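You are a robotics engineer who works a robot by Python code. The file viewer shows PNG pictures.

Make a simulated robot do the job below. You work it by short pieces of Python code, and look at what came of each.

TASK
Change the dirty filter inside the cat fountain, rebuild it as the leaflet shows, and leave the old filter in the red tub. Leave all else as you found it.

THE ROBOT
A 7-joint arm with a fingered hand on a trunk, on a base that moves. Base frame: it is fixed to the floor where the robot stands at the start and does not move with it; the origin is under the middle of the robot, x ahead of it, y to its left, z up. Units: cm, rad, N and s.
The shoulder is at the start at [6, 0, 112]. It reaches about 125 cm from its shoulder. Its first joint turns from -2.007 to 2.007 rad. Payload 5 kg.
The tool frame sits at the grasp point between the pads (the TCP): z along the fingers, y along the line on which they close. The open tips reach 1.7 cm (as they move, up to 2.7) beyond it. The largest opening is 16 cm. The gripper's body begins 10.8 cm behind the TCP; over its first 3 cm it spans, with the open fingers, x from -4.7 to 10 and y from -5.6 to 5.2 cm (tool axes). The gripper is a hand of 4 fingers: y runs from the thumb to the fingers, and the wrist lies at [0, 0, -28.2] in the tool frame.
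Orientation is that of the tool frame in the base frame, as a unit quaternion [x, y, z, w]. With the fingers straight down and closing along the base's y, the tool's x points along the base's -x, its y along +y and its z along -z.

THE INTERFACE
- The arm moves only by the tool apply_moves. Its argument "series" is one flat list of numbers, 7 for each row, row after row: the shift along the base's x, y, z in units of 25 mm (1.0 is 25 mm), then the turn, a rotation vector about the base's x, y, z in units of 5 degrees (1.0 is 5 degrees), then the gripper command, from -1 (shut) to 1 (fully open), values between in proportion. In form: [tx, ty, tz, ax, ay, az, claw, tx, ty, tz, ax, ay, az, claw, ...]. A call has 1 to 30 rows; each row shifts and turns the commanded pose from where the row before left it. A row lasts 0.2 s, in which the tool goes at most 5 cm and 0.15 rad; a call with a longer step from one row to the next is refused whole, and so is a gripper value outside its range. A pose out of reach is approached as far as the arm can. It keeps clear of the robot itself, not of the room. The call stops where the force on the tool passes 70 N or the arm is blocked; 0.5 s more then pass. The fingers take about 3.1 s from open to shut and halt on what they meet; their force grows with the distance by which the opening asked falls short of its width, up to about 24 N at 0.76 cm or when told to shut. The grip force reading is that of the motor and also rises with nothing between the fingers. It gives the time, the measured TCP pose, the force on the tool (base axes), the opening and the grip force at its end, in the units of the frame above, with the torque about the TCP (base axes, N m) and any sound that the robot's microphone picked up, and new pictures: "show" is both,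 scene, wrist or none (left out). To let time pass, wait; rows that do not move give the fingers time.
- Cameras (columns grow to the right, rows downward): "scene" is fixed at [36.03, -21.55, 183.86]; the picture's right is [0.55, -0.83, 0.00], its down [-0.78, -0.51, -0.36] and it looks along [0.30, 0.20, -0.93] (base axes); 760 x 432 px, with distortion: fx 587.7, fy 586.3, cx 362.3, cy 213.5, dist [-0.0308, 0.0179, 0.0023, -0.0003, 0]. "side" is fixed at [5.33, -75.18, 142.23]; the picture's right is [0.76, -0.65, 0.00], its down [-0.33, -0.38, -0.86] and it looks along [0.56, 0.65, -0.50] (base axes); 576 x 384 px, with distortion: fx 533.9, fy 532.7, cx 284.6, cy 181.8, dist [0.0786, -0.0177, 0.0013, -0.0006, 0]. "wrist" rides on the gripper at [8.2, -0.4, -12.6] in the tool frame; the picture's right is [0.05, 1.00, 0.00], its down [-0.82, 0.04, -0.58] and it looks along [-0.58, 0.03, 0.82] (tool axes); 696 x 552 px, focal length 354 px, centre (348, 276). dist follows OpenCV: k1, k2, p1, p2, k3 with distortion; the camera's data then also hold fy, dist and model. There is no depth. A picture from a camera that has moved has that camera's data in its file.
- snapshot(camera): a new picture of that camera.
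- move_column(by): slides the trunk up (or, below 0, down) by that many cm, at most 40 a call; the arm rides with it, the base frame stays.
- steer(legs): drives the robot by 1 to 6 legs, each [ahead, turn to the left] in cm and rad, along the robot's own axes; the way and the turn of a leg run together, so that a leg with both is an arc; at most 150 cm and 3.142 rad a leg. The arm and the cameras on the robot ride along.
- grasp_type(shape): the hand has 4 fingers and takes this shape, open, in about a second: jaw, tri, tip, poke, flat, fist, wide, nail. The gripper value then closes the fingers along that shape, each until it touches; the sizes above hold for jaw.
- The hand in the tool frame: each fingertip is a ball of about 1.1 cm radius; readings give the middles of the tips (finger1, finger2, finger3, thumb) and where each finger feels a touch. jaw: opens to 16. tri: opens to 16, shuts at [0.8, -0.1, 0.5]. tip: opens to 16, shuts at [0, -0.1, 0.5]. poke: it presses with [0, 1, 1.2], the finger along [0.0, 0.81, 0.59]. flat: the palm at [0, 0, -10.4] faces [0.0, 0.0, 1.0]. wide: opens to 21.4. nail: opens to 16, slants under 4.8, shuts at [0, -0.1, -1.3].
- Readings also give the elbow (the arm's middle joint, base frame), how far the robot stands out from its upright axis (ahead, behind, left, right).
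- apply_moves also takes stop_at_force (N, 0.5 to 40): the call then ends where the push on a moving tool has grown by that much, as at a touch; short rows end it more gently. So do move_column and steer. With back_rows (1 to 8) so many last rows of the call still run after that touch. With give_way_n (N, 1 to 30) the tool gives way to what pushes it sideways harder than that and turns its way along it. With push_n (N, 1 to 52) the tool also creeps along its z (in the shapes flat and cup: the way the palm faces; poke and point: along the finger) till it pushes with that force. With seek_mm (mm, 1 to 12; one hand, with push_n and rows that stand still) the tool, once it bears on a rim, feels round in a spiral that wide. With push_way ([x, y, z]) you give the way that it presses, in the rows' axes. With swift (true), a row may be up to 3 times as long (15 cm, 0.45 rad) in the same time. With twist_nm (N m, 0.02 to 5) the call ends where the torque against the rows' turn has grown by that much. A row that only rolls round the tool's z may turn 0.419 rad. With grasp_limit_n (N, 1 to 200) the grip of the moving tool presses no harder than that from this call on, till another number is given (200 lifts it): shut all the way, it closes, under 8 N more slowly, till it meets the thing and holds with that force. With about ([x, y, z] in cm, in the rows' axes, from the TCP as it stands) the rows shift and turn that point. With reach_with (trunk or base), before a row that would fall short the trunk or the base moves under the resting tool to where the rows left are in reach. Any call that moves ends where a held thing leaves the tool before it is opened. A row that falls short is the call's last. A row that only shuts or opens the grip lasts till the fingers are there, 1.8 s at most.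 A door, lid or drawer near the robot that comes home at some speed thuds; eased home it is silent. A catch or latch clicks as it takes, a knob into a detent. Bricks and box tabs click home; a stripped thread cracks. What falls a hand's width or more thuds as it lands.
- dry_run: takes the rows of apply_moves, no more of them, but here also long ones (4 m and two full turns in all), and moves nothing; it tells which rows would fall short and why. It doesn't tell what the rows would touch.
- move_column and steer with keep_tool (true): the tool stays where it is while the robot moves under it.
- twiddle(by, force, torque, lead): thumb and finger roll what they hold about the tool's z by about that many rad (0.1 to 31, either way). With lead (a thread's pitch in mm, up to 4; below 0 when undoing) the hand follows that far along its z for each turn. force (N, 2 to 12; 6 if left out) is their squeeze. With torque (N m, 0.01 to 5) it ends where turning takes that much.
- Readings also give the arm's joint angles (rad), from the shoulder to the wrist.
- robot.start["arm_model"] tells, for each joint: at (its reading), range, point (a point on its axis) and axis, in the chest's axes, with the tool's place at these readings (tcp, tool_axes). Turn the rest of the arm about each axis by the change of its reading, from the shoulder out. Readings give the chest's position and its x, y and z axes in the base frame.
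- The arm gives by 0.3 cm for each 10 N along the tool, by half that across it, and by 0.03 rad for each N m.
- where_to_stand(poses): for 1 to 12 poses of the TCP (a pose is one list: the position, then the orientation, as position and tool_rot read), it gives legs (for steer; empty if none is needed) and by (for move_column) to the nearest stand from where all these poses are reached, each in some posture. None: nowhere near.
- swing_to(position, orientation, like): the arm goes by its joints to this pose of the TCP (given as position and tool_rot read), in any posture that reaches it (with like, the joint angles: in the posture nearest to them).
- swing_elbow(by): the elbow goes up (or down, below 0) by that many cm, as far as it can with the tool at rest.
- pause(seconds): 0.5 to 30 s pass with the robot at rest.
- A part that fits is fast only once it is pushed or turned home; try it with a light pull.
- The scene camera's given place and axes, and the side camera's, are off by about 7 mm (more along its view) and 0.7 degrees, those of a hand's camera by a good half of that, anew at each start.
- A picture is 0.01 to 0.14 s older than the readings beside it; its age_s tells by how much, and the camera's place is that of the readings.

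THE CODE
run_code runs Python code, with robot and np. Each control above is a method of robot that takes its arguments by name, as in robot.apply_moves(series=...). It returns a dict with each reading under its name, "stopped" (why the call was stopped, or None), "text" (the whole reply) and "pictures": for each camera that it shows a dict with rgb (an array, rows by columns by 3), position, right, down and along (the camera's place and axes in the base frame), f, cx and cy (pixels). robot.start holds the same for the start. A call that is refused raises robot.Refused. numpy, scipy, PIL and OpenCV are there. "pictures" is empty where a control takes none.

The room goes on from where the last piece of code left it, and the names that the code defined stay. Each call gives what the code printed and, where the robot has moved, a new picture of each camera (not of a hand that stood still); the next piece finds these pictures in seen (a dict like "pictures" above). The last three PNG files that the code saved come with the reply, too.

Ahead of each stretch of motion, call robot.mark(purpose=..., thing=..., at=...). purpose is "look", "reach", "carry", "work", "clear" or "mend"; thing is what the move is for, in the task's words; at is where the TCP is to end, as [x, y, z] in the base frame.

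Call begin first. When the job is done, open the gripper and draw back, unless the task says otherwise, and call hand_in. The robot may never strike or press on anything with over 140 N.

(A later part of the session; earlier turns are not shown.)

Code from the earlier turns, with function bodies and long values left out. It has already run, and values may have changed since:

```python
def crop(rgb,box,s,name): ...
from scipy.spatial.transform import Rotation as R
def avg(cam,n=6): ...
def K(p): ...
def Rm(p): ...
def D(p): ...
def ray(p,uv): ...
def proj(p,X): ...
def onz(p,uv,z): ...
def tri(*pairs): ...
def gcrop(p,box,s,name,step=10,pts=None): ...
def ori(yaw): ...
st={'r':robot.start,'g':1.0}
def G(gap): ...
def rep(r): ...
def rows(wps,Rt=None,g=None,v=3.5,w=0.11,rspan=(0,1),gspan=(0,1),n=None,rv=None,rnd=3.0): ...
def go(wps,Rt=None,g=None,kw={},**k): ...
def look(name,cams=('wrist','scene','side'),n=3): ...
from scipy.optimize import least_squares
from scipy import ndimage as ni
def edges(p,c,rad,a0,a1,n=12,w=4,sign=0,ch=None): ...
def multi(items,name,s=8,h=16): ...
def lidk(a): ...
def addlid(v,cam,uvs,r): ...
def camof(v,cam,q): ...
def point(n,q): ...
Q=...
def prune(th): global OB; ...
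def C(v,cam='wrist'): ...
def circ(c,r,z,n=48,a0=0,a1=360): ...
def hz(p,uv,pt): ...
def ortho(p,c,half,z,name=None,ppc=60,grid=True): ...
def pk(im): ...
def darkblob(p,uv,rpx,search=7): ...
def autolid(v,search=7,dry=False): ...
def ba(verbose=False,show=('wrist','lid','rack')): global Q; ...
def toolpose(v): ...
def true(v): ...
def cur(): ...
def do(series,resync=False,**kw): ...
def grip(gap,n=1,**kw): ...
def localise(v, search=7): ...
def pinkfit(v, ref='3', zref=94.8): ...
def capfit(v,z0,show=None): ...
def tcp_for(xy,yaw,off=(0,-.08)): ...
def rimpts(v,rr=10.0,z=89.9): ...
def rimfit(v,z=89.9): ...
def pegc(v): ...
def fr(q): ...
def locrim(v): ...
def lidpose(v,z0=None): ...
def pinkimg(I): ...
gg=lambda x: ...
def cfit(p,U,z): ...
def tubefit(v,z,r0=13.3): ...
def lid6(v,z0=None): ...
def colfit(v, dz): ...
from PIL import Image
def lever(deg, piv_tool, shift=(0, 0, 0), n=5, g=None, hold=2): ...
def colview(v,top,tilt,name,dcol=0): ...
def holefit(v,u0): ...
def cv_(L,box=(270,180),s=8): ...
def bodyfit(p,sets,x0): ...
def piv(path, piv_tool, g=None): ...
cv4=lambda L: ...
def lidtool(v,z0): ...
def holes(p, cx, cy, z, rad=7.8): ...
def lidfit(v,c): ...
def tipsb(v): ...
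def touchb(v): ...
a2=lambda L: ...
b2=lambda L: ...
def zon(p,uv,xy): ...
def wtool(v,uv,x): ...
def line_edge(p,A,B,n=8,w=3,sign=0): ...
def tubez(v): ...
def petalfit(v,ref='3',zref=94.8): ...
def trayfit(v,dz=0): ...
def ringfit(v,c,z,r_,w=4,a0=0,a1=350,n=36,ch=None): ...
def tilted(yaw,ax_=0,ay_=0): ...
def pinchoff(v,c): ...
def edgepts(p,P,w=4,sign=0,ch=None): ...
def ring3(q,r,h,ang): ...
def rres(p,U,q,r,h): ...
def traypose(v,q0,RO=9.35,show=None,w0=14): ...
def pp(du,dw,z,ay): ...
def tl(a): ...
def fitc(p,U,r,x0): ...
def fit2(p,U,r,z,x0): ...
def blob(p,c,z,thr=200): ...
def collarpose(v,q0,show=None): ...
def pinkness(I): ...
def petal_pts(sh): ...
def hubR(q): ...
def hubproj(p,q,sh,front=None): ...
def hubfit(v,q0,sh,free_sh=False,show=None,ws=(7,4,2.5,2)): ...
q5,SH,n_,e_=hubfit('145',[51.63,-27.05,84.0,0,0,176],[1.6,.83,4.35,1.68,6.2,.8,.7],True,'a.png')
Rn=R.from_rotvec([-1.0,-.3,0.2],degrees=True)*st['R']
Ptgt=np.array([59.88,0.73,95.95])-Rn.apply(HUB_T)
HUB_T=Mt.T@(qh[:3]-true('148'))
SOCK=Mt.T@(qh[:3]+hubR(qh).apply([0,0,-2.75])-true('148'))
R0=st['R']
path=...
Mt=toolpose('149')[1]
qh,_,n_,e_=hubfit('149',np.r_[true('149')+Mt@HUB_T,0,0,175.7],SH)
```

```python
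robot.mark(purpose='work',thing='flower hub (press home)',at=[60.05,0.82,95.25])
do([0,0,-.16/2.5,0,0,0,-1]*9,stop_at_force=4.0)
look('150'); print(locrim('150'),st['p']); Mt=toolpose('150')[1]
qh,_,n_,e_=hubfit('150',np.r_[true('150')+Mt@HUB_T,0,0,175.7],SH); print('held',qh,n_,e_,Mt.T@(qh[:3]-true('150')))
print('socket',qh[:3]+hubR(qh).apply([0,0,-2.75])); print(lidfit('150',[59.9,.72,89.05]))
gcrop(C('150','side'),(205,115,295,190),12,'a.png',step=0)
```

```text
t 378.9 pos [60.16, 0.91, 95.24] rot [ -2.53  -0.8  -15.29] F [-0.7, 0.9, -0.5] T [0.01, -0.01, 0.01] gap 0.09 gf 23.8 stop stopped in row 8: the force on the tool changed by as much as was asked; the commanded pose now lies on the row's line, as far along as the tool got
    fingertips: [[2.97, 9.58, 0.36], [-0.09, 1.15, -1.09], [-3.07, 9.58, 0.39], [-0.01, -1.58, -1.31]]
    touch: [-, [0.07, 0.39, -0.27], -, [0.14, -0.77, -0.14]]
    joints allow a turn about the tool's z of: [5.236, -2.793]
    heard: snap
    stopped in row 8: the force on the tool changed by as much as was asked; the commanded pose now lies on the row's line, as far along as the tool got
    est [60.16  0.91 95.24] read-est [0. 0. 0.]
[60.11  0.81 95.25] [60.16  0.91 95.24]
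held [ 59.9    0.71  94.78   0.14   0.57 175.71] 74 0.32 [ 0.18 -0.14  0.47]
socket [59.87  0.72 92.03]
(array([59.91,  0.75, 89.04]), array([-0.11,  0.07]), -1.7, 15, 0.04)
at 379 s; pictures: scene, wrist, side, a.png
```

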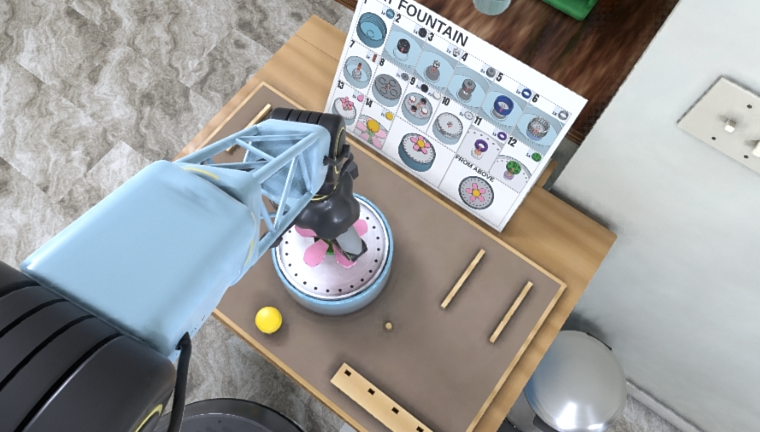

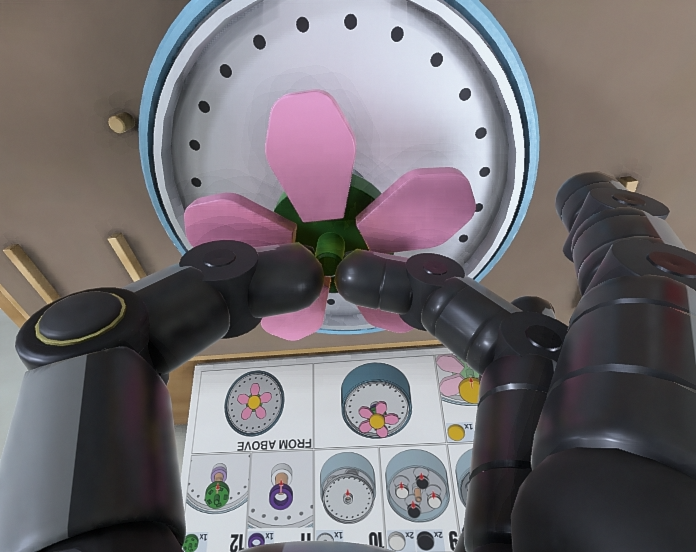

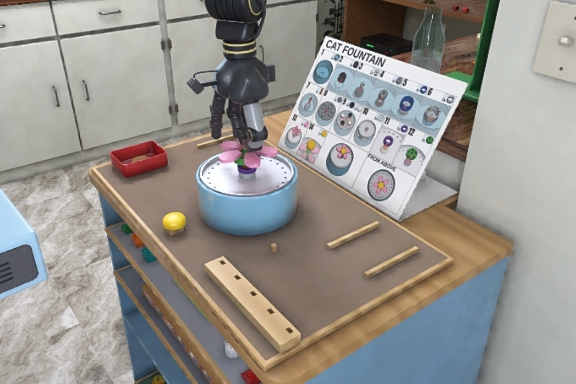

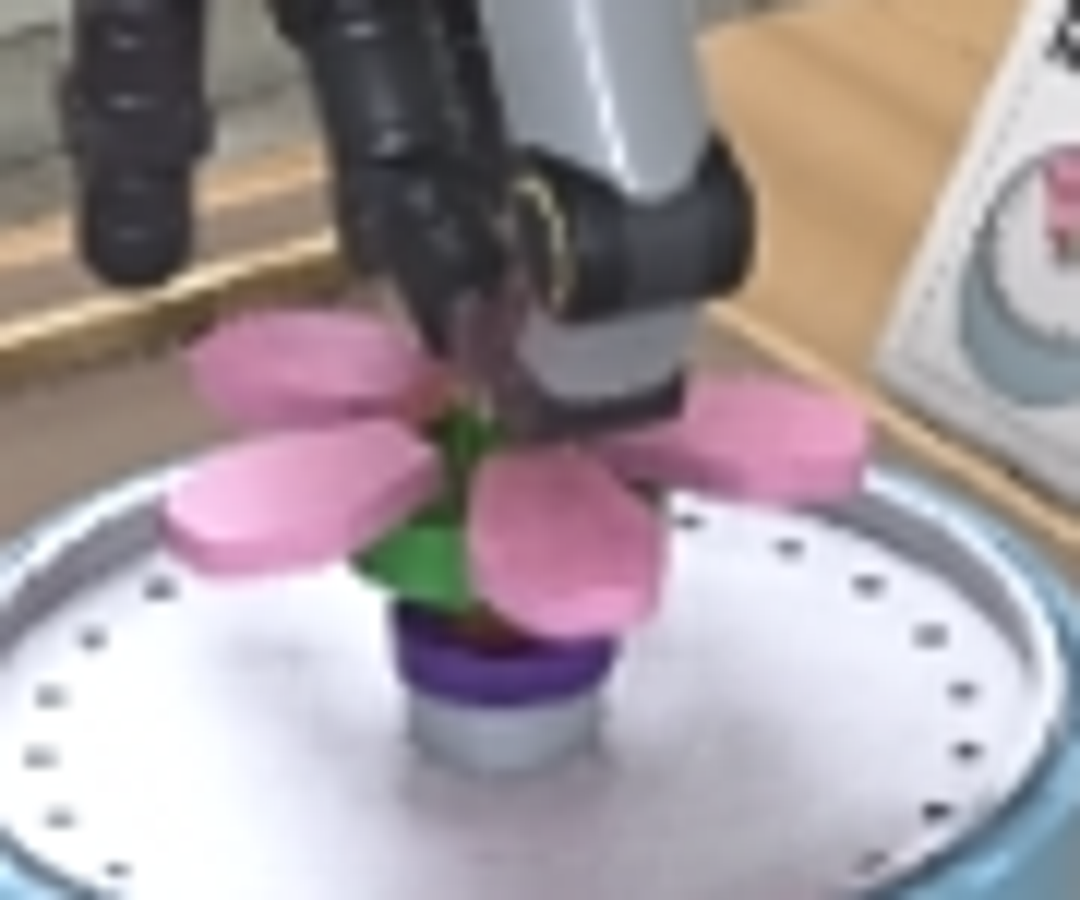

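```python
robot.mark(purpose='clear',thing='flower hub',at=[60.1,0.8,97.8])
do([0,0,0,0,0,0,G(1.6)])
st['p']=true('150'); st['R']=R.from_matrix(toolpose('150')[1]); R5=ori(-20); PK_=np.array([44.25,3.97,84.6])
robot.mark(purpose='reach',thing='yellow cap',at=[44.25,3.97,82.8])
go([(60.05,.85,98.2),(47,3.4,97),(PK_[0],PK_[1],92),PK_],R5,G(4.6),v=3.4,rnd=2.2,gspan=(.15,.7),rspan=(.2,.7))
look('151'); Q['v151']=np.zeros(6); print(true('151'),st['p'])
if 'v15' not in Q: Q['v15']=np.zeros(6)
print(true('15'))
gcrop(C('151'),(220,140,440,340),6,'w.png',step=10)
gcrop(C('151','side'),(135,170,225,250),12,'a.png',step=10)
ims=[]
for v in ('10','13','14','15'):
    gcrop(C(v),(240,170,420,350),2.2,'b.png',step=0); ims.append(np.array(Image.open('b.png')))
Image.fromarray(np.hstack(ims)).save('b.png')
```

```text
t 380.6 pos [60.03, 0.69, 95.2] rot [ -2.53  -0.8  -15.29] F [0.5, -0.2, 0.0] T [-0.02, 0.03, 0.0] gap 1.66 gf 0.0 stop None
    mean force: [-0.36, 0.44, 0.28]
    fingertips: [[3.02, 11.76, -0.9], [-0.08, 1.75, -1.19], [-3.01, 12.18, -1.27], [-0.02, -2.06, -1.43]]
    joints allow a turn about the tool's z of: [5.236, -2.793]
    est [60.16  0.91 95.24] read-est [-0.13 -0.22 -0.04]
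t 383.5 pos [44.29, 3.94, 84.51] rot [  0.     0.12 -19.81] F [-0.8, -0.2, 0.3] T [0.01, 0.03, -0.02] gap 4.74 gf 0.1 stop None
    fingertips: [[3.03, 12.18, -1.18], [0.01, 3.34, -1.18], [-3.0, 12.2, -1.14], [0.02, -3.54, -1.33]]
    joints allow a turn about the tool's z of: [5.411, -3.142]
    est [44.25  3.97 84.6 ] read-est [ 0.04 -0.03 -0.09]
[44.29  3.97 84.55] [44.25  3.97 84.6 ]
[44.31  3.92 82.87]
at 383 s; pictures: scene, wrist, side, w.png, a.png, b.png
```

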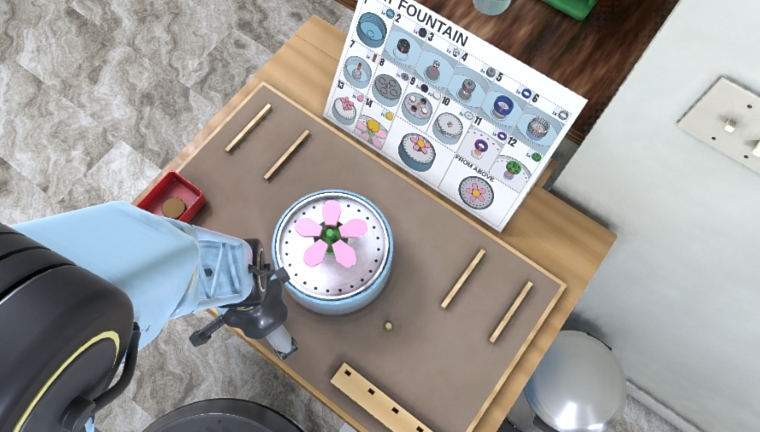

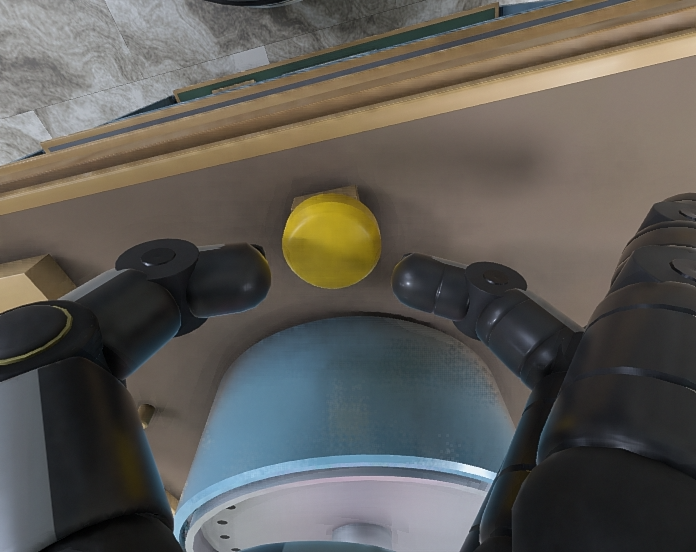

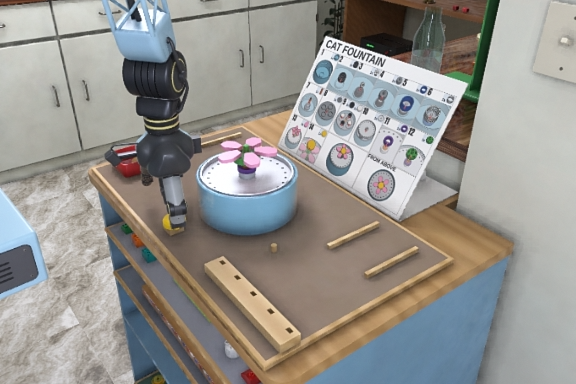

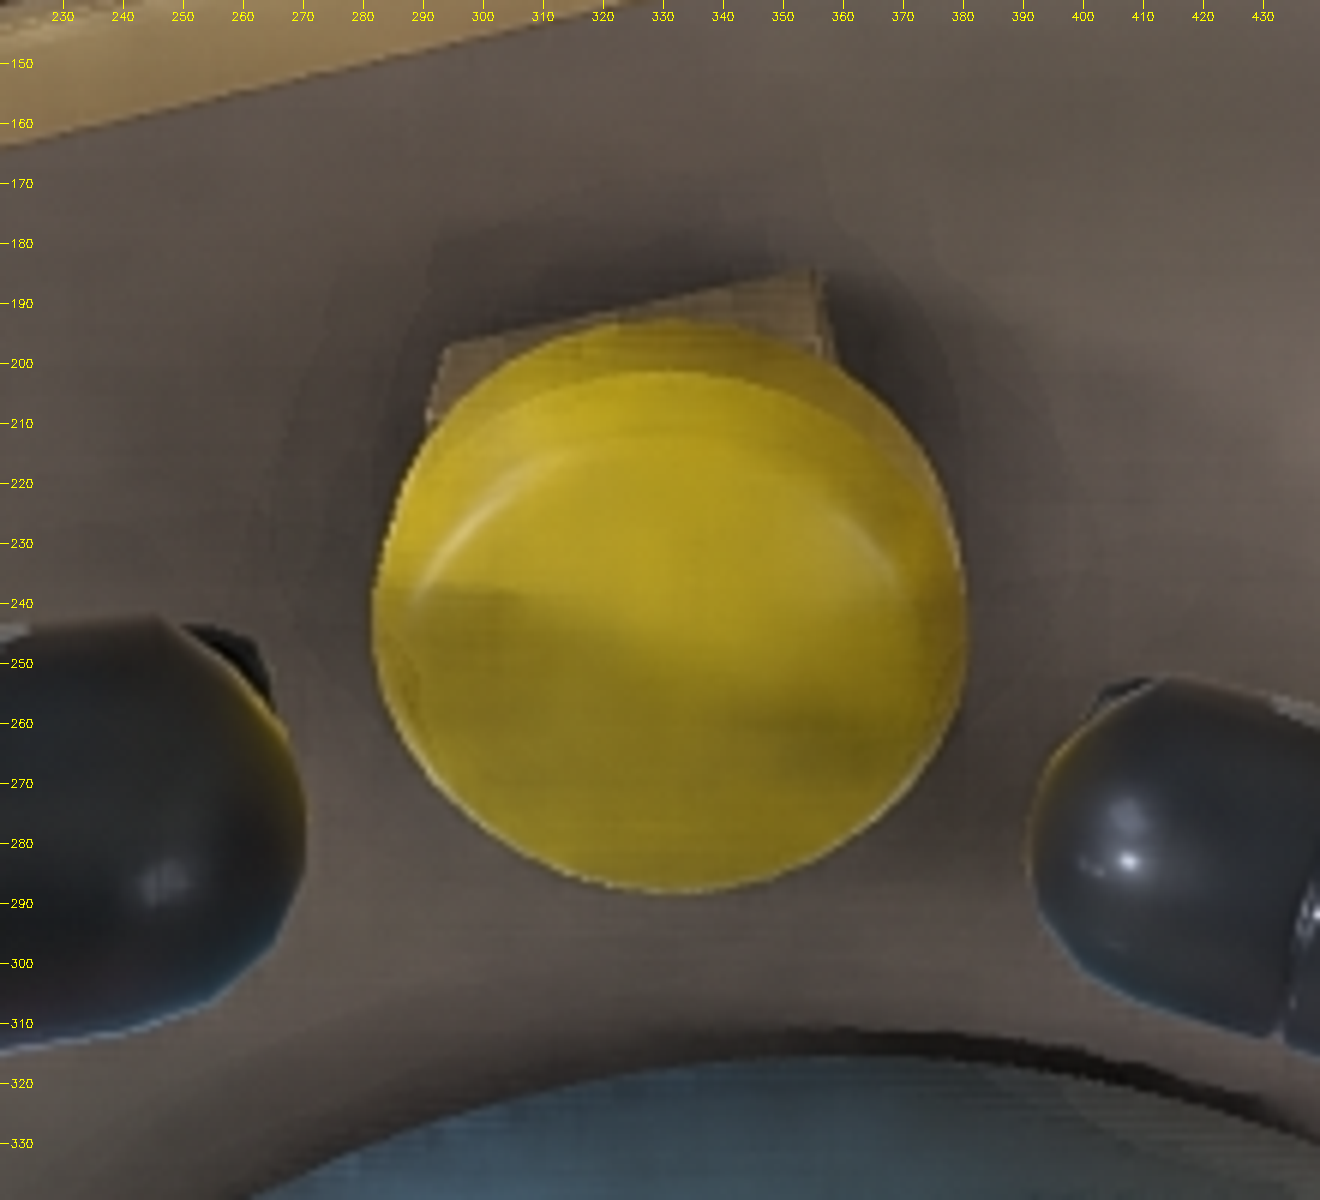

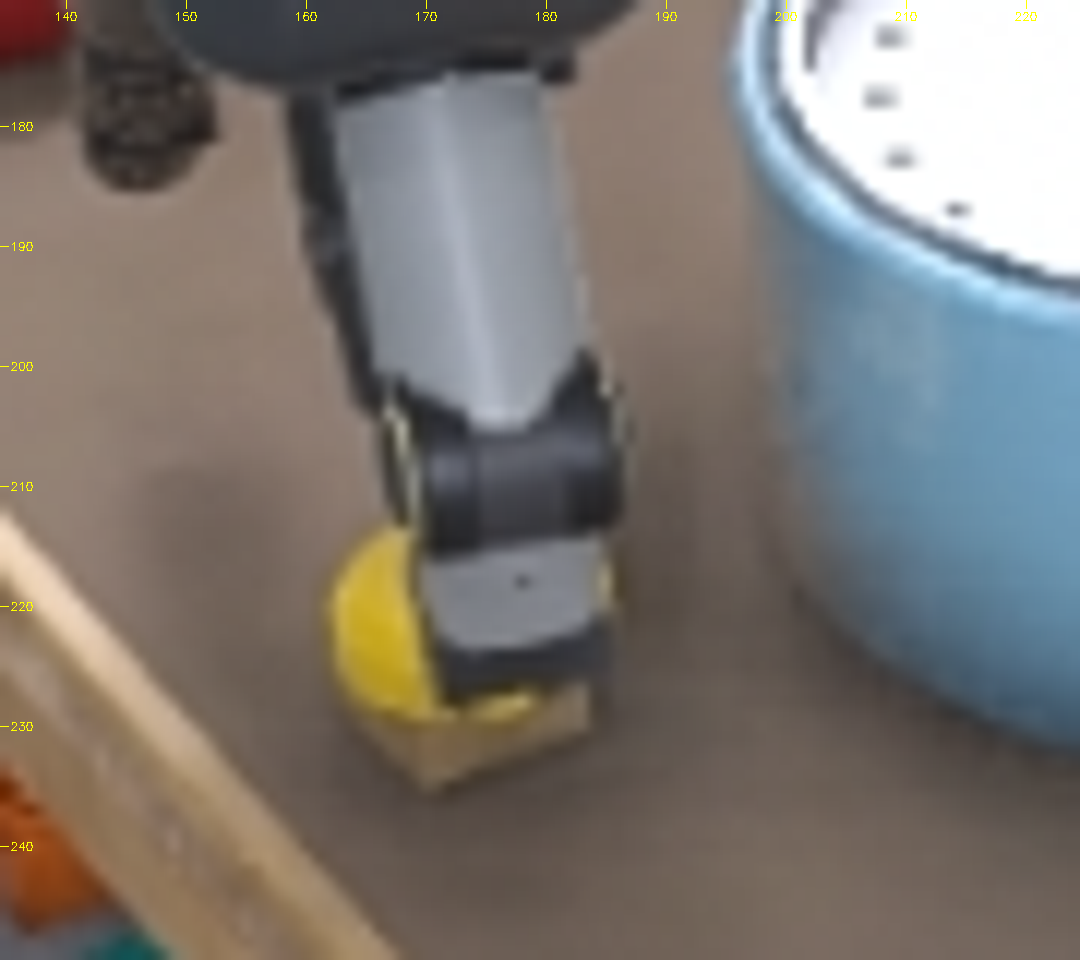

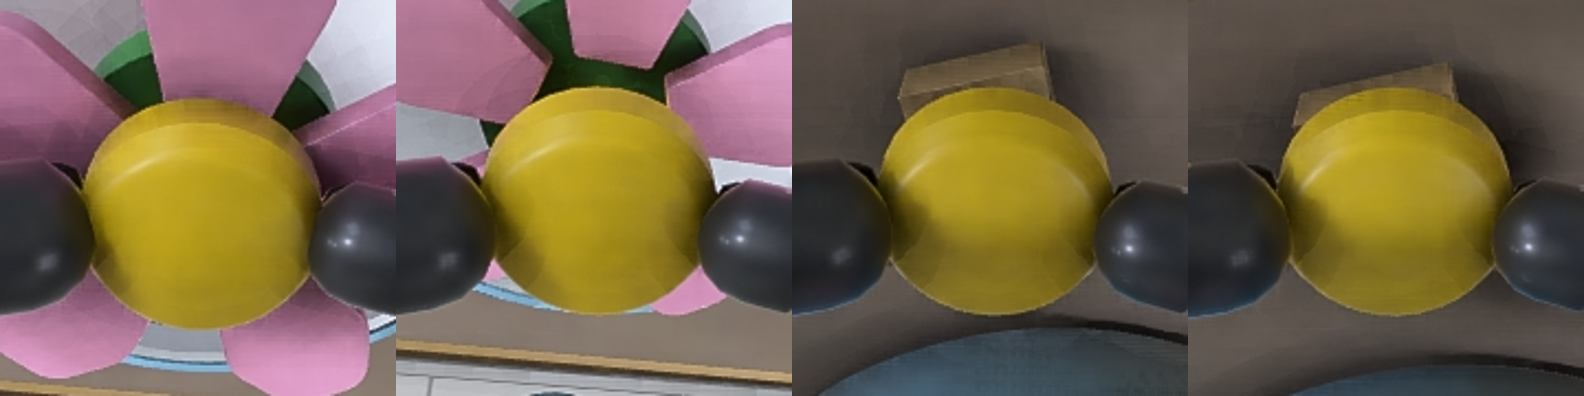

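```python
import inspect
print(st['p'], st['g'])
from PIL import Image
p=robot.snapshot(camera='wrist'); 
print(p.keys())
```

```text
[44.25  3.97 84.6 ] -0.42500000000000004
dict_keys(['stopped', 'text', 'taken', 'pictures'])
at 383 s; pictures: none, as the robot has not moved
```

```python
look('152')
for cam in ('wrist','scene','side'):
    Image.fromarray(C('152',cam)['rgb'].astype(np.uint8)).resize((int(C('152',cam)['rgb'].shape[1]*1.5),int(C('152',cam)['rgb'].shape[0]*1.5)),Image.LANCZOS).save(f'now_{cam}.png')
print(toolpose('152'))
```

```text
(array([44.29,  3.97, 84.55]), array([[-0.94,  0.34, -0.  ],
       [ 0.34,  0.94, -0.  ],
       [ 0.  , -0.  , -1.  ]]))
at 383 s; pictures: now_wrist.png, now_scene.png, now_side.png
```

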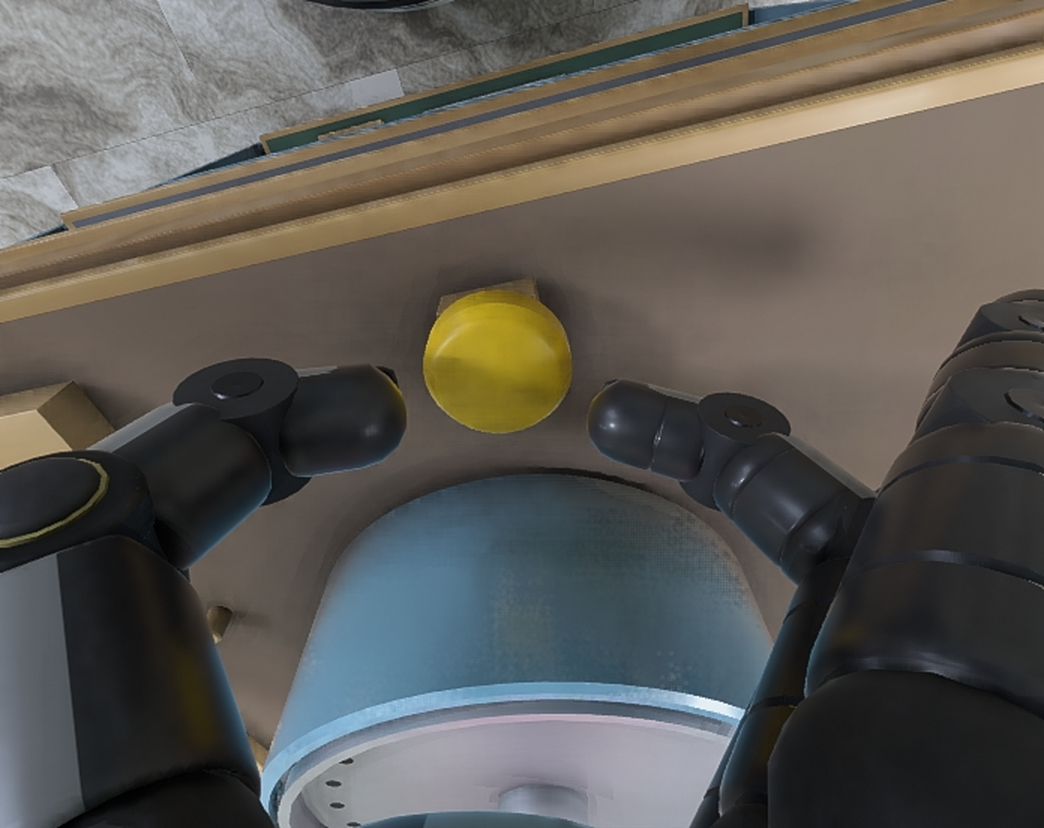

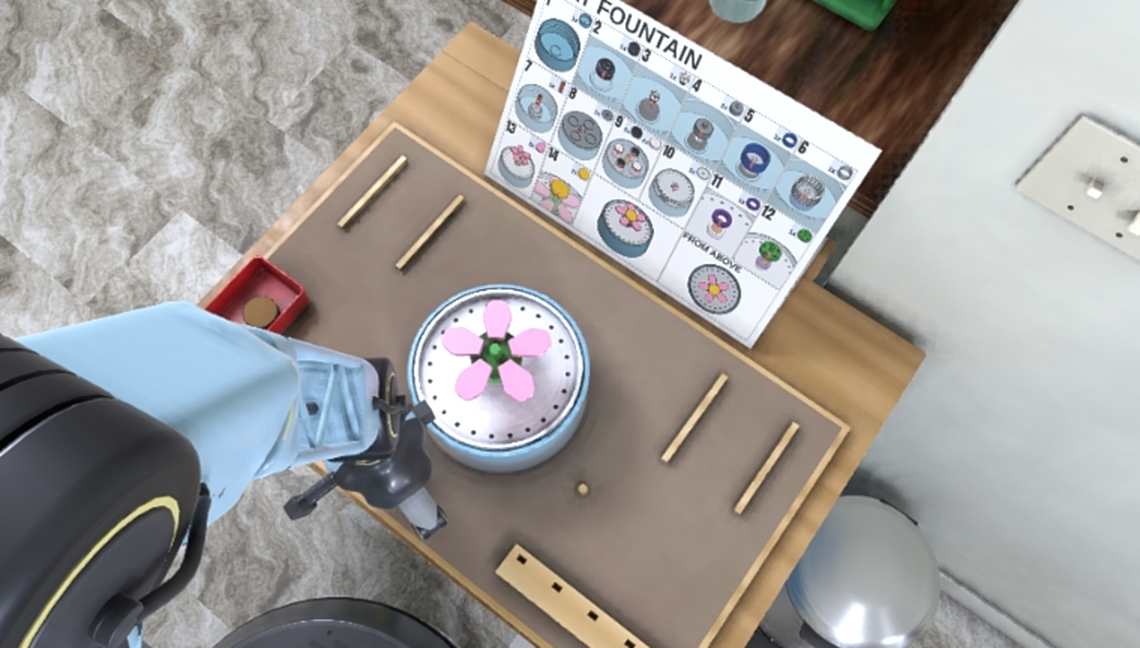

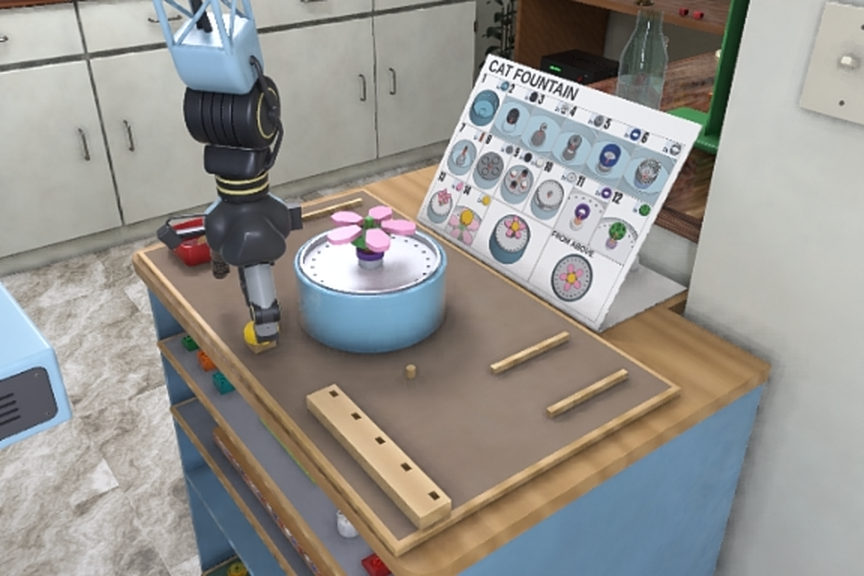

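```python
Q['v152']=np.zeros(6)
p=C('152','wrist')
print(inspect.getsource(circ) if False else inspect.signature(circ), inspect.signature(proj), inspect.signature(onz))
rgb=p['rgb'].astype(float)
import cv2
m=((rgb[...,0]-rgb[...,2]>70)&(rgb[...,1]-rgb[...,2]>55)&(rgb[...,1]/np.maximum(rgb[...,0],1)>0.72)).astype(np.uint8)
n,lab,stats,cen=cv2.connectedComponentsWithStats(m)
i=1+np.argmax(stats[1:,4]); print(stats[i],cen[i])
cnt=max(cv2.findContours((lab==i).astype(np.uint8),cv2.RETR_EXTERNAL,cv2.CHAIN_APPROX_NONE)[0],key=len)[:,0,:]
for z in (82.58,83.0,83.45):
    P=np.array([onz(p,u,z) for u in cnt.astype(float)])
    print(z,P[:,0].min(),P[:,0].max(),P[:,1].min(),P[:,1].max())
pts=[]
for z in (82.58,83.45):
    a=np.linspace(0,2*np.pi,40,endpoint=False)
    pts+= [proj(p,np.array([44.31+2.2*np.cos(t),3.92+2.2*np.sin(t),z])) for t in a]
gcrop(p,(260,170,400,310),6,'cap.png',10,np.array(pts).reshape(-1,2))
```

```text
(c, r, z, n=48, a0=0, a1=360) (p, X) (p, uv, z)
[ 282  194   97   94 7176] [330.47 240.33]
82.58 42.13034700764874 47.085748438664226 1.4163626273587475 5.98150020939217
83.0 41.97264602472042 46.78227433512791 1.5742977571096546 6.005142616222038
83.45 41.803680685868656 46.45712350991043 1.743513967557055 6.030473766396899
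at 383 s; pictures: cap.png
```

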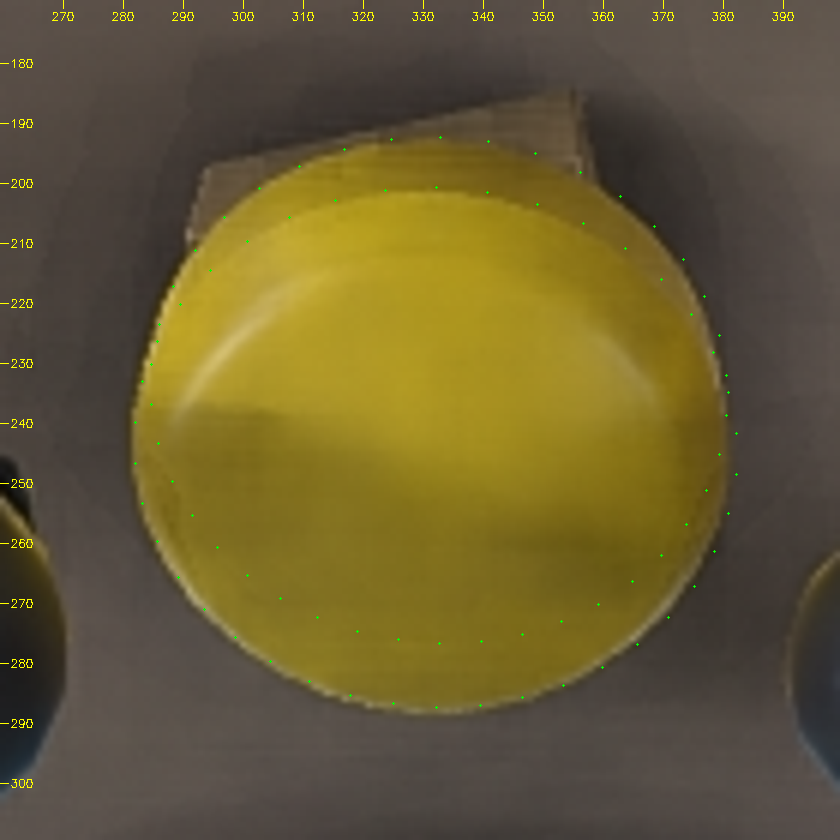

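```python
robot.mark(purpose='reach',thing='yellow cap',at=[44.3,3.93,82.8])
d=np.array([0.0,-0.04,-1.74])/2.5
ser=[]
for f in (0.35,0.35,0.2,0.1):
    ser+= list(d*f)+[0,0,0,G(4.6)]
r=do(ser,stop_at_force=4)
print(r['text'][:900])
look('153'); Q['v153']=np.zeros(6); print(true('153'))
gcrop(C('153','wrist'),(200,150,460,360),4,'cap.png',20)
```

```text
t 384.8 pos [44.24, 3.85, 82.79] rot [ -0.12   0.12 -19.81] F [0.4, -0.7, 0.3] T [0.02, -0.03, 0.06] gap 4.74 gf 0.1 stop None
    fingertips: [[3.03, 12.18, -1.18], [0.01, 3.34, -1.18], [-3.0, 12.2, -1.14], [-0.08, -3.58, -1.36]]
    joints allow a turn about the tool's z of: [5.411, -3.142]
    est [44.25  3.93 82.86] read-est [-0.01 -0.08 -0.07]
t: 384.8
position: [44.24, 3.85, 82.79]
tool_rot: [0.172, 0.985, -0.001, -0.001]
wrist_force: [0.4, -0.7, 0.3]
torque: [0.02, -0.03, 0.06]
finger_gap: 4.74
grasp_force: 0.1
shape: nail
fingertips: [[3.03, 12.18, -1.18], [0.01, 3.34, -1.18], [-3.0, 12.2, -1.14], [-0.08, -3.58, -1.36]]
joint angles: [0.154, 0.464, 0.281, 2.501, -0.579, 0.232, -0.559]
elbow: [32.11, -2.6, 155.08]
joints allow a turn about the tool's z of: [5.411, -3.142]
trunk travel left (down, up): [-47.8, 51.2]
robot x, y, heading: [-0.17, -0.44, -0.0]
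stands out: [52.8, 31.0, 35.0, 35.0]
chest position: [-0.09, 0.03, 112.23]
chest axes: [[1.0, 0.0, -0.0002], [0.0, 1.0, -0.0001], [0.0002, 0.0001, 1.0]]
[44.22  3.87 82.82]
at 385 s; pictures: scene, wrist, side, cap.png
```

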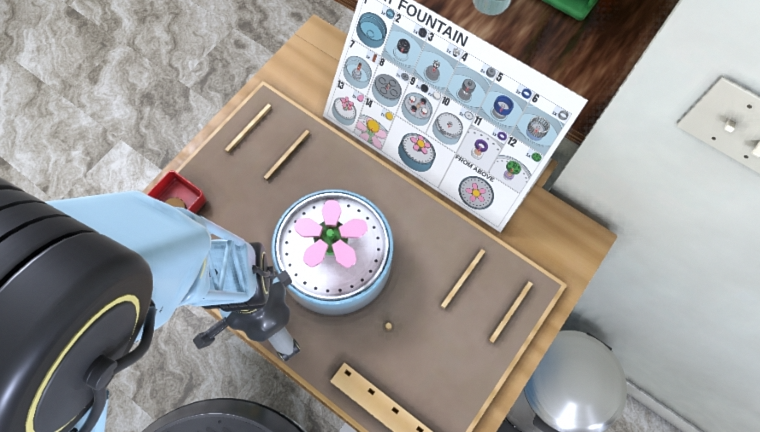

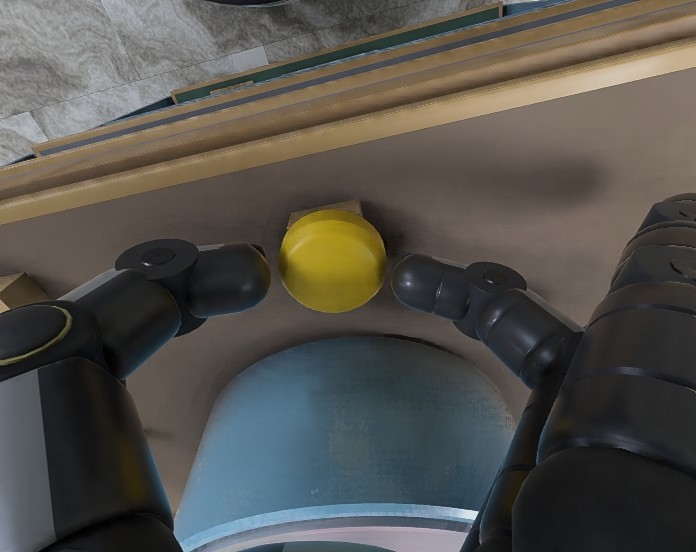

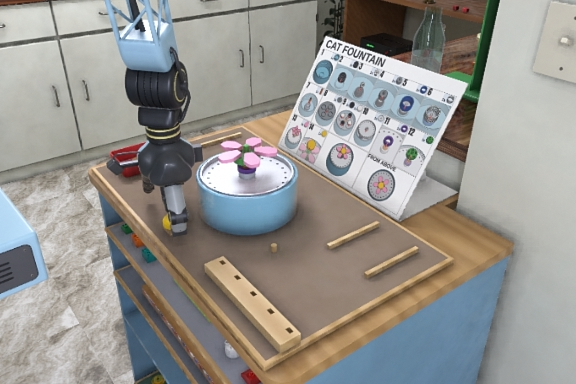

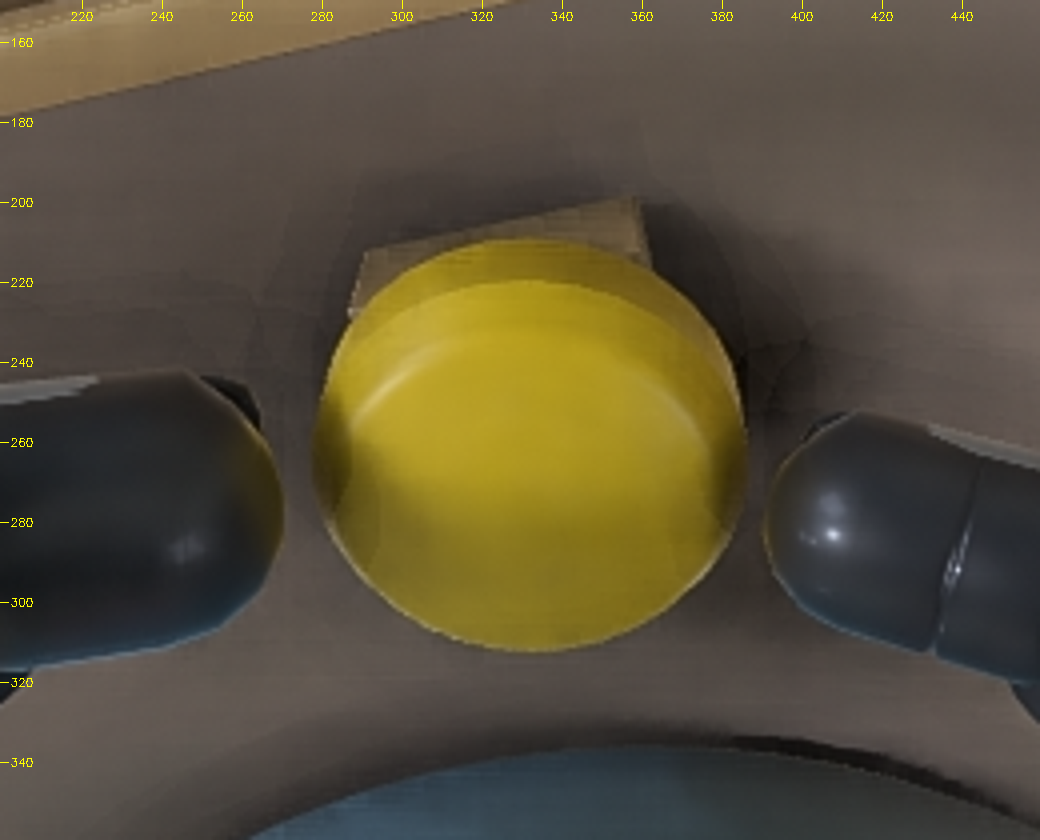

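```python
robot.mark(purpose='carry',thing='yellow cap',at=[44.25,3.9,84.2])
r=do([0,0,0,0,0,0,-1, 0,0,.3/2.5,0,0,0,-1, 0,0,.6/2.5,0,0,0,-1, 0,0,.5/2.5,0,0,0,-1])
print(r['text'][:700])
look('154'); Q['v154']=np.zeros(6); print(true('154'))
gcrop(C('154','wrist'),(200,150,460,360),4,'cap.png',20)
```

```text
t 386.9 pos [44.1, 3.98, 84.37] rot [ -0.23   0.12 -19.81] F [-0.2, -0.2, -1.1] T [-0.02, -0.03, 0.02] gap 3.16 gf 24.1 stop None
    fingertips: [[3.04, 10.71, -0.08], [-0.05, 2.56, -1.09], [-3.02, 9.81, 0.35], [0.02, -3.02, -1.23]]
    touch: [-, [-0.4, 2.01, -0.25], -, [0.18, -2.29, -0.1]]
    joints allow a turn about the tool's z of: [5.411, -3.142]
    est [44.25  3.93 84.26] read-est [-0.15  0.05  0.11]
t: 386.9
position: [44.1, 3.98, 84.37]
tool_rot: [0.172, 0.985, -0.002, -0.001]
wrist_force: [-0.2, -0.2, -1.1]
torque: [-0.02, -0.03, 0.02]
finger_gap: 3.16
grasp_force: 24.1
shape: nail
fingertips: [[3.04, 10.71, -0.08], [-0.05, 2.56, -1.09], [-3.02, 9.81, 0.35], [0.02, -3.02, -1.23]]
touch: [-, [-0.4, 2.01, -0.25], -, [0.18, -2.29, -0.1]]
joint angles: [0.199, 0.429, 0.332, 2.505, -0.548, 0.267, -0.59]
elbow: [30.18, -3.69, 155.72]
joints allow a turn about the tool's z of: [5.411, -3.142]
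trunk travel left (down, up): [-47.8, 51.2]
robot x, y, heading: [-0.17, -0.44, -0.0]
stands out: [51.8, 31.0, 35.0, 35.0]
chest position: [-0.1, 0.03, 112.23]
chest axes: [[1.0, 0.0, -0.0001], [0.0, 1.
[44.13  3.89 84.34]
at 387 s; pictures: scene, wrist, side, cap.png
```

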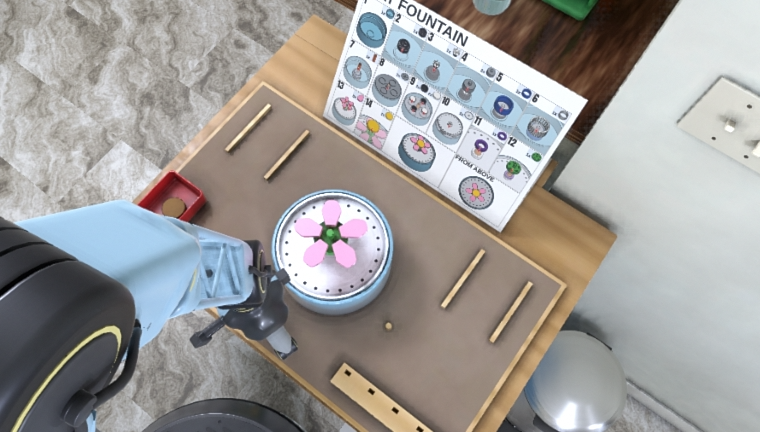

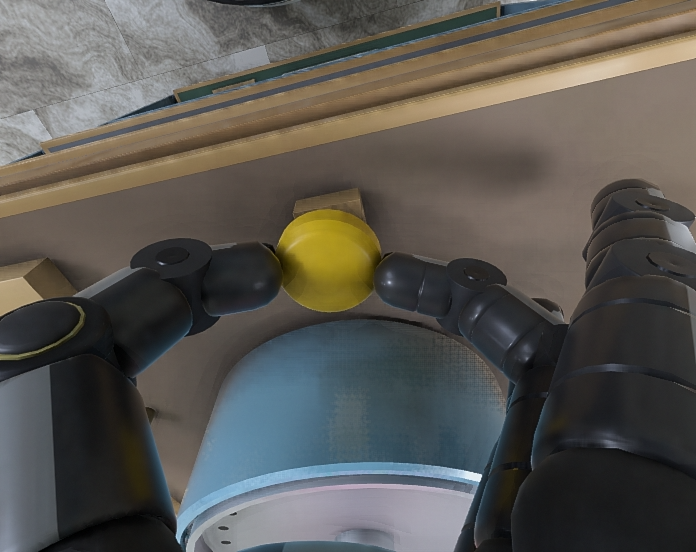

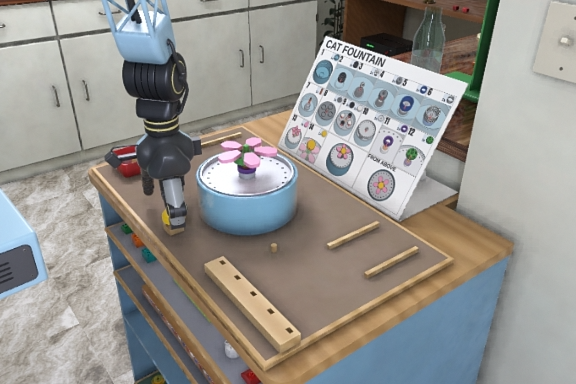

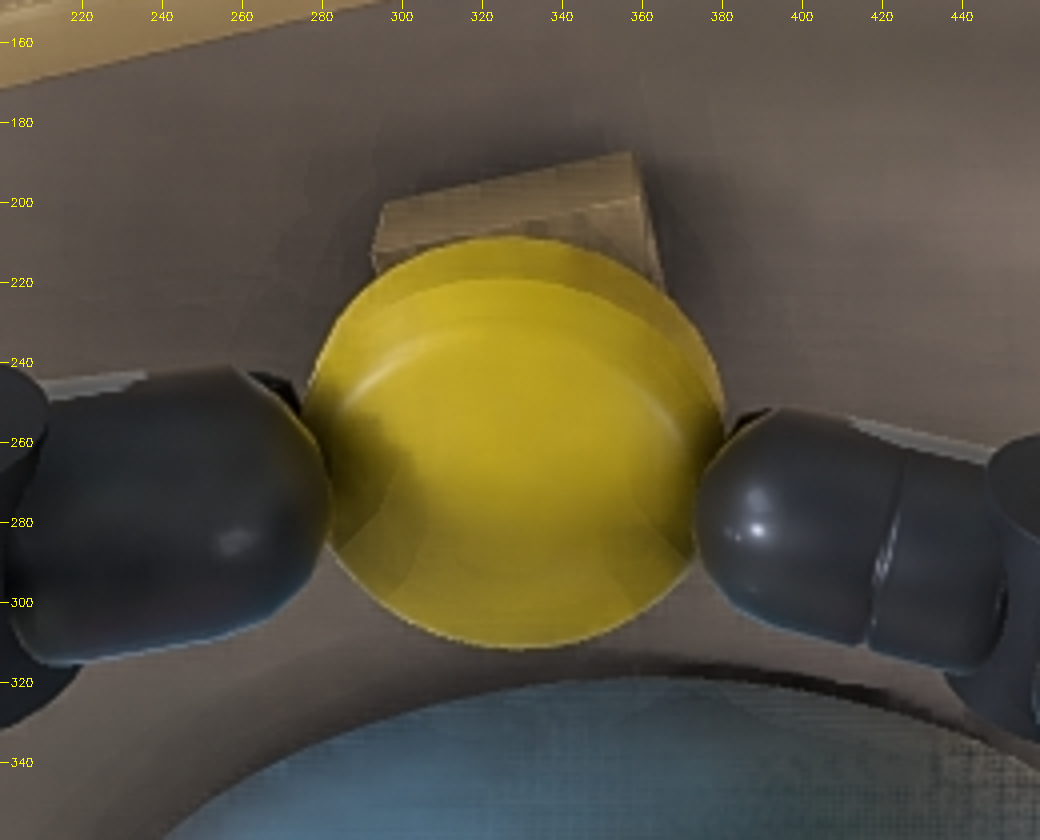

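```python
from scipy.optimize import least_squares
from scipy.ndimage import map_coordinates, gaussian_filter
def capmodel(q,v,H=0.87,rr=2.2):
    tp,Rm=toolpose(v)
    Rc=R.from_rotvec([q[3],q[4],0]).as_matrix()
    def ring(z,a0,a1,n):
        a=np.radians(np.linspace(a0,a1,n))
        L=np.stack([rr*np.cos(a),rr*np.sin(a),np.full(n,z)],1)
        return (Rm@((Rc@L.T).T+q[:3]).T).T+tp
    return [ring(0,-62,62,32),ring(-H,-50,50,26),ring(-H,180-62,180+62,32)]
def caphand(v,q0,free=(0,1,2,3,4),show=None,H=0.87):
    p=C(v,'wrist'); rgb=p['rgb'].astype(float)
    yel=gaussian_filter((rgb[...,0]+rgb[...,1])/2-rgb[...,2],0.6)
    lum=gaussian_filter((rgb[...,0]+rgb[...,1])/2,0.6)
    q=np.array(q0,float); free=list(free)
    for w in (5,3,2,1.5):
        obs=[]
        for k,P in enumerate(capmodel(q,v,H)):
            U=np.array([proj(p,X) for X in P]).reshape(-1,2)
            T=np.gradient(U,axis=0); N=np.stack([T[:,1],-T[:,0]],1); N/=np.linalg.norm(N,axis=1)[:,None]
            cU=np.array(proj(p,toolpose(v)[0]+toolpose(v)[1]@q[:3])).reshape(2)
            N*=np.sign(((U-cU)*N).sum(1))[:,None]
            s=np.linspace(-w,w,int(8*w)+1); img=lum if k==1 else yel
            E=[]
            for u,nn in zip(U,N):
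                pr=map_coordinates(img,[u[1]+s*nn[1],u[0]+s*nn[0]],order=3)
                g=-np.gradient(pr); j=np.argmax(g); E.append(u+s[j]*nn)
            obs.append((np.array(E),N))
        def res(x):
            qq=q.copy(); qq[free]=x; o=[]
            for (E,N),P in zip(obs,capmodel(qq,v,H)):
                U=np.array([proj(p,X) for X in P]).reshape(-1,2); o+=list(((U-E)*N).sum(1))
            return np.array(o)
        s_=least_squares(res,q[free],loss='soft_l1',f_scale=0.3); q[free]=s_.x
    if show:
        gcrop(p,(260,190,400,330),6,show,10,np.array([proj(p,X) for P in capmodel(q,v,H) for X in P]).reshape(-1,2))
    return q,np.sqrt(np.mean(s_.fun**2))
for v in ('153','154'):
    for fr in ((0,1,2),(0,1,2,3,4)):
        q,e=caphand(v,[0,-0.1,0.25,0,0],fr,show='capfit_%s.png'%v)
        print(v,np.round(q[:3],3),np.round(np.degrees(q[3:]),2),round(e,2))
```

```text
153 [-0.    0.01  0.21] [0. 0.] 0.54
153 [-0.02  0.01  0.23] [ 0.07 -0.33] 0.53
154 [-0.04 -0.17  0.29] [0. 0.] 0.66
154 [-0.06 -0.15  0.32] [-1.98 -0.73] 0.61
at 387 s; pictures: capfit_153.png, capfit_154.png
```

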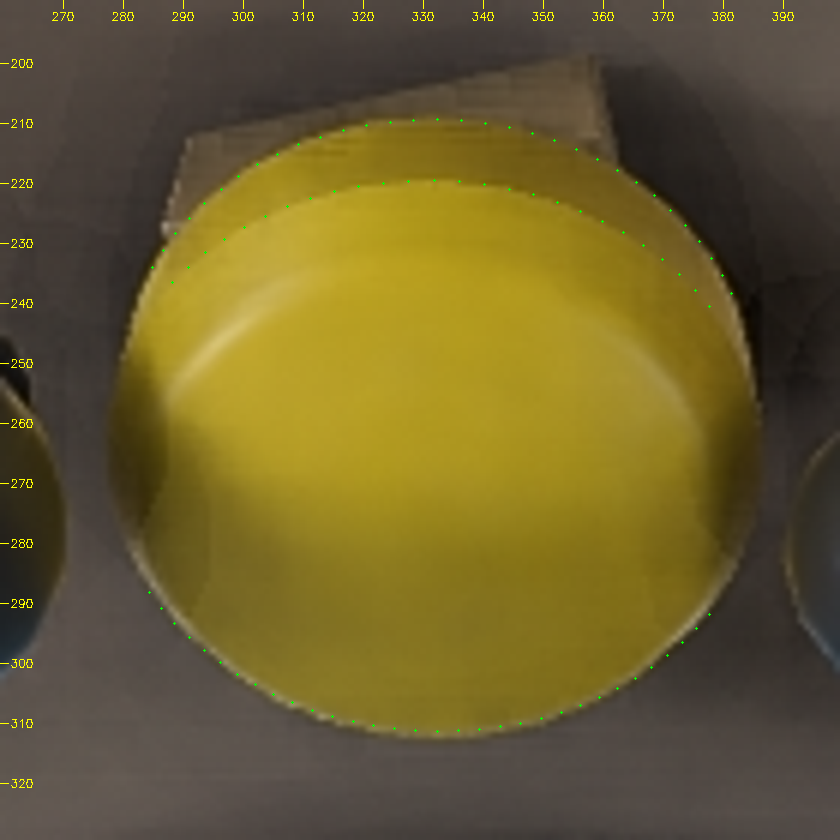

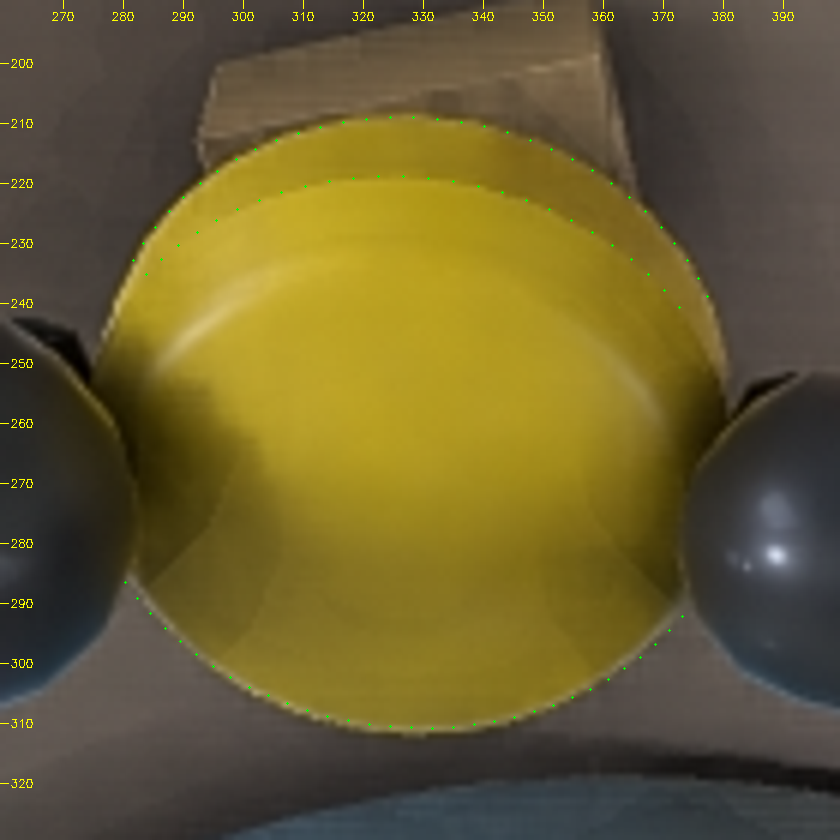

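```python
qc=np.array([-0.055,-0.155,0.31,np.radians(-2),np.radians(-0.5)])
Rm=R5.as_matrix()
xy=np.array([59.88,0.72])-(Rm@np.array([qc[0],qc[1],0]))[:2]
print(xy)
st['p']=np.array(true('154')); 
robot.mark(purpose='carry',thing='yellow cap',at=[float(xy[0]),float(xy[1]),95.3])
ser=rows([[44.3,3.9,92.0],[47.0,3.3,98.4],[xy[0]-1.5,xy[1]+0.3,98.4],[xy[0]-0.05,xy[1],97.3]],R5,-1,v=2.2,rnd=3.0)
a=np.array(ser).reshape(-1,7); print(np.round(st['p']+np.cumsum(a[:,:3]*2.5,0),2)); print(np.abs(a[:,3:6]).sum(0))
```

```text
[59.88  0.88]
[[44.14  3.89 84.59]
 [44.16  3.89 85.34]
 [44.18  3.89 86.6 ]
 [44.22  3.89 88.36]
 [44.34  3.88 90.48]
 [44.73  3.8  92.58]
 [45.4   3.65 94.6 ]
 [46.31  3.46 96.52]
 [47.85  3.15 97.94]
 [49.88  2.76 98.4 ]
 [51.99  2.37 98.4 ]
 [54.09  1.98 98.4 ]
 [56.18  1.59 98.4 ]
 [57.91  1.27 98.37]
 [59.04  1.05 97.9 ]
 [59.63  0.93 97.45]
 [59.83  0.88 97.3 ]]
[0. 0. 0.]
at 387 s; pictures: none, as the robot has not moved
```

```python
r=do(ser)
look('155'); print(locrim('155')); print(true('155'))
q,e=caphand('155',qc,show='capfit.png'); print(np.round(q[:3],3),np.round(np.degrees(q[3:]),2),round(e,2))
h=hubfit('155',[59.88,0.72,94.78,0,0,175.7],SH,show='hub.png'); print(h)
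```

```text
t 390.8 pos [60.02, 0.85, 97.26] rot [ -0.12   0.12 -19.81] F [0.0, -0.6, -0.9] T [0.01, 0.0, 0.0] gap 3.1 gf 24.5 stop None
    fingertips: [[2.95, 9.99, 0.33], [0.02, 2.73, -1.09], [-3.01, 9.72, 0.4], [0.02, -3.02, -1.23]]
    touch: [-, [-0.5, 2.09, -0.17], -, [0.13, -2.23, 0.06]]
    joints allow a turn about the tool's z of: [5.236, -2.793]
    est [59.83  0.88 97.3 ] read-est [ 0.19 -0.03 -0.04]
Traceback (most recent call last):
  File "code10", line 13, in C
    def C(v,cam='wrist'): return camof(v,cam,Q)
                                 ~~~~~^^^^^^^^^
  File "code9", line 35, in camof
    t,Rt=toolpose(v); e=q.get('v'+v,np.zeros(6)); Rt=R.from_rotvec(e[3:]).as_matrix()@Rt; t=t+e[:3]
         ~~~~~~~~^^^
  File "code14", line 60, in toolpose
    if key not in _TP: _TP[key]=_tp(v)
                                ~~~^^^
  File "code9", line 29, in toolpose
    r=V[v]['r']; w=V[v]['wrist']; R1=R.from_quat(r['tool_rot']); R2=R.from_matrix(Rm(w).T@RC0)
                                                                                  ~~^^^
TypeError: 'numpy.ndarray' object is not callable
at 391 s; pictures: scene, wrist, side
```

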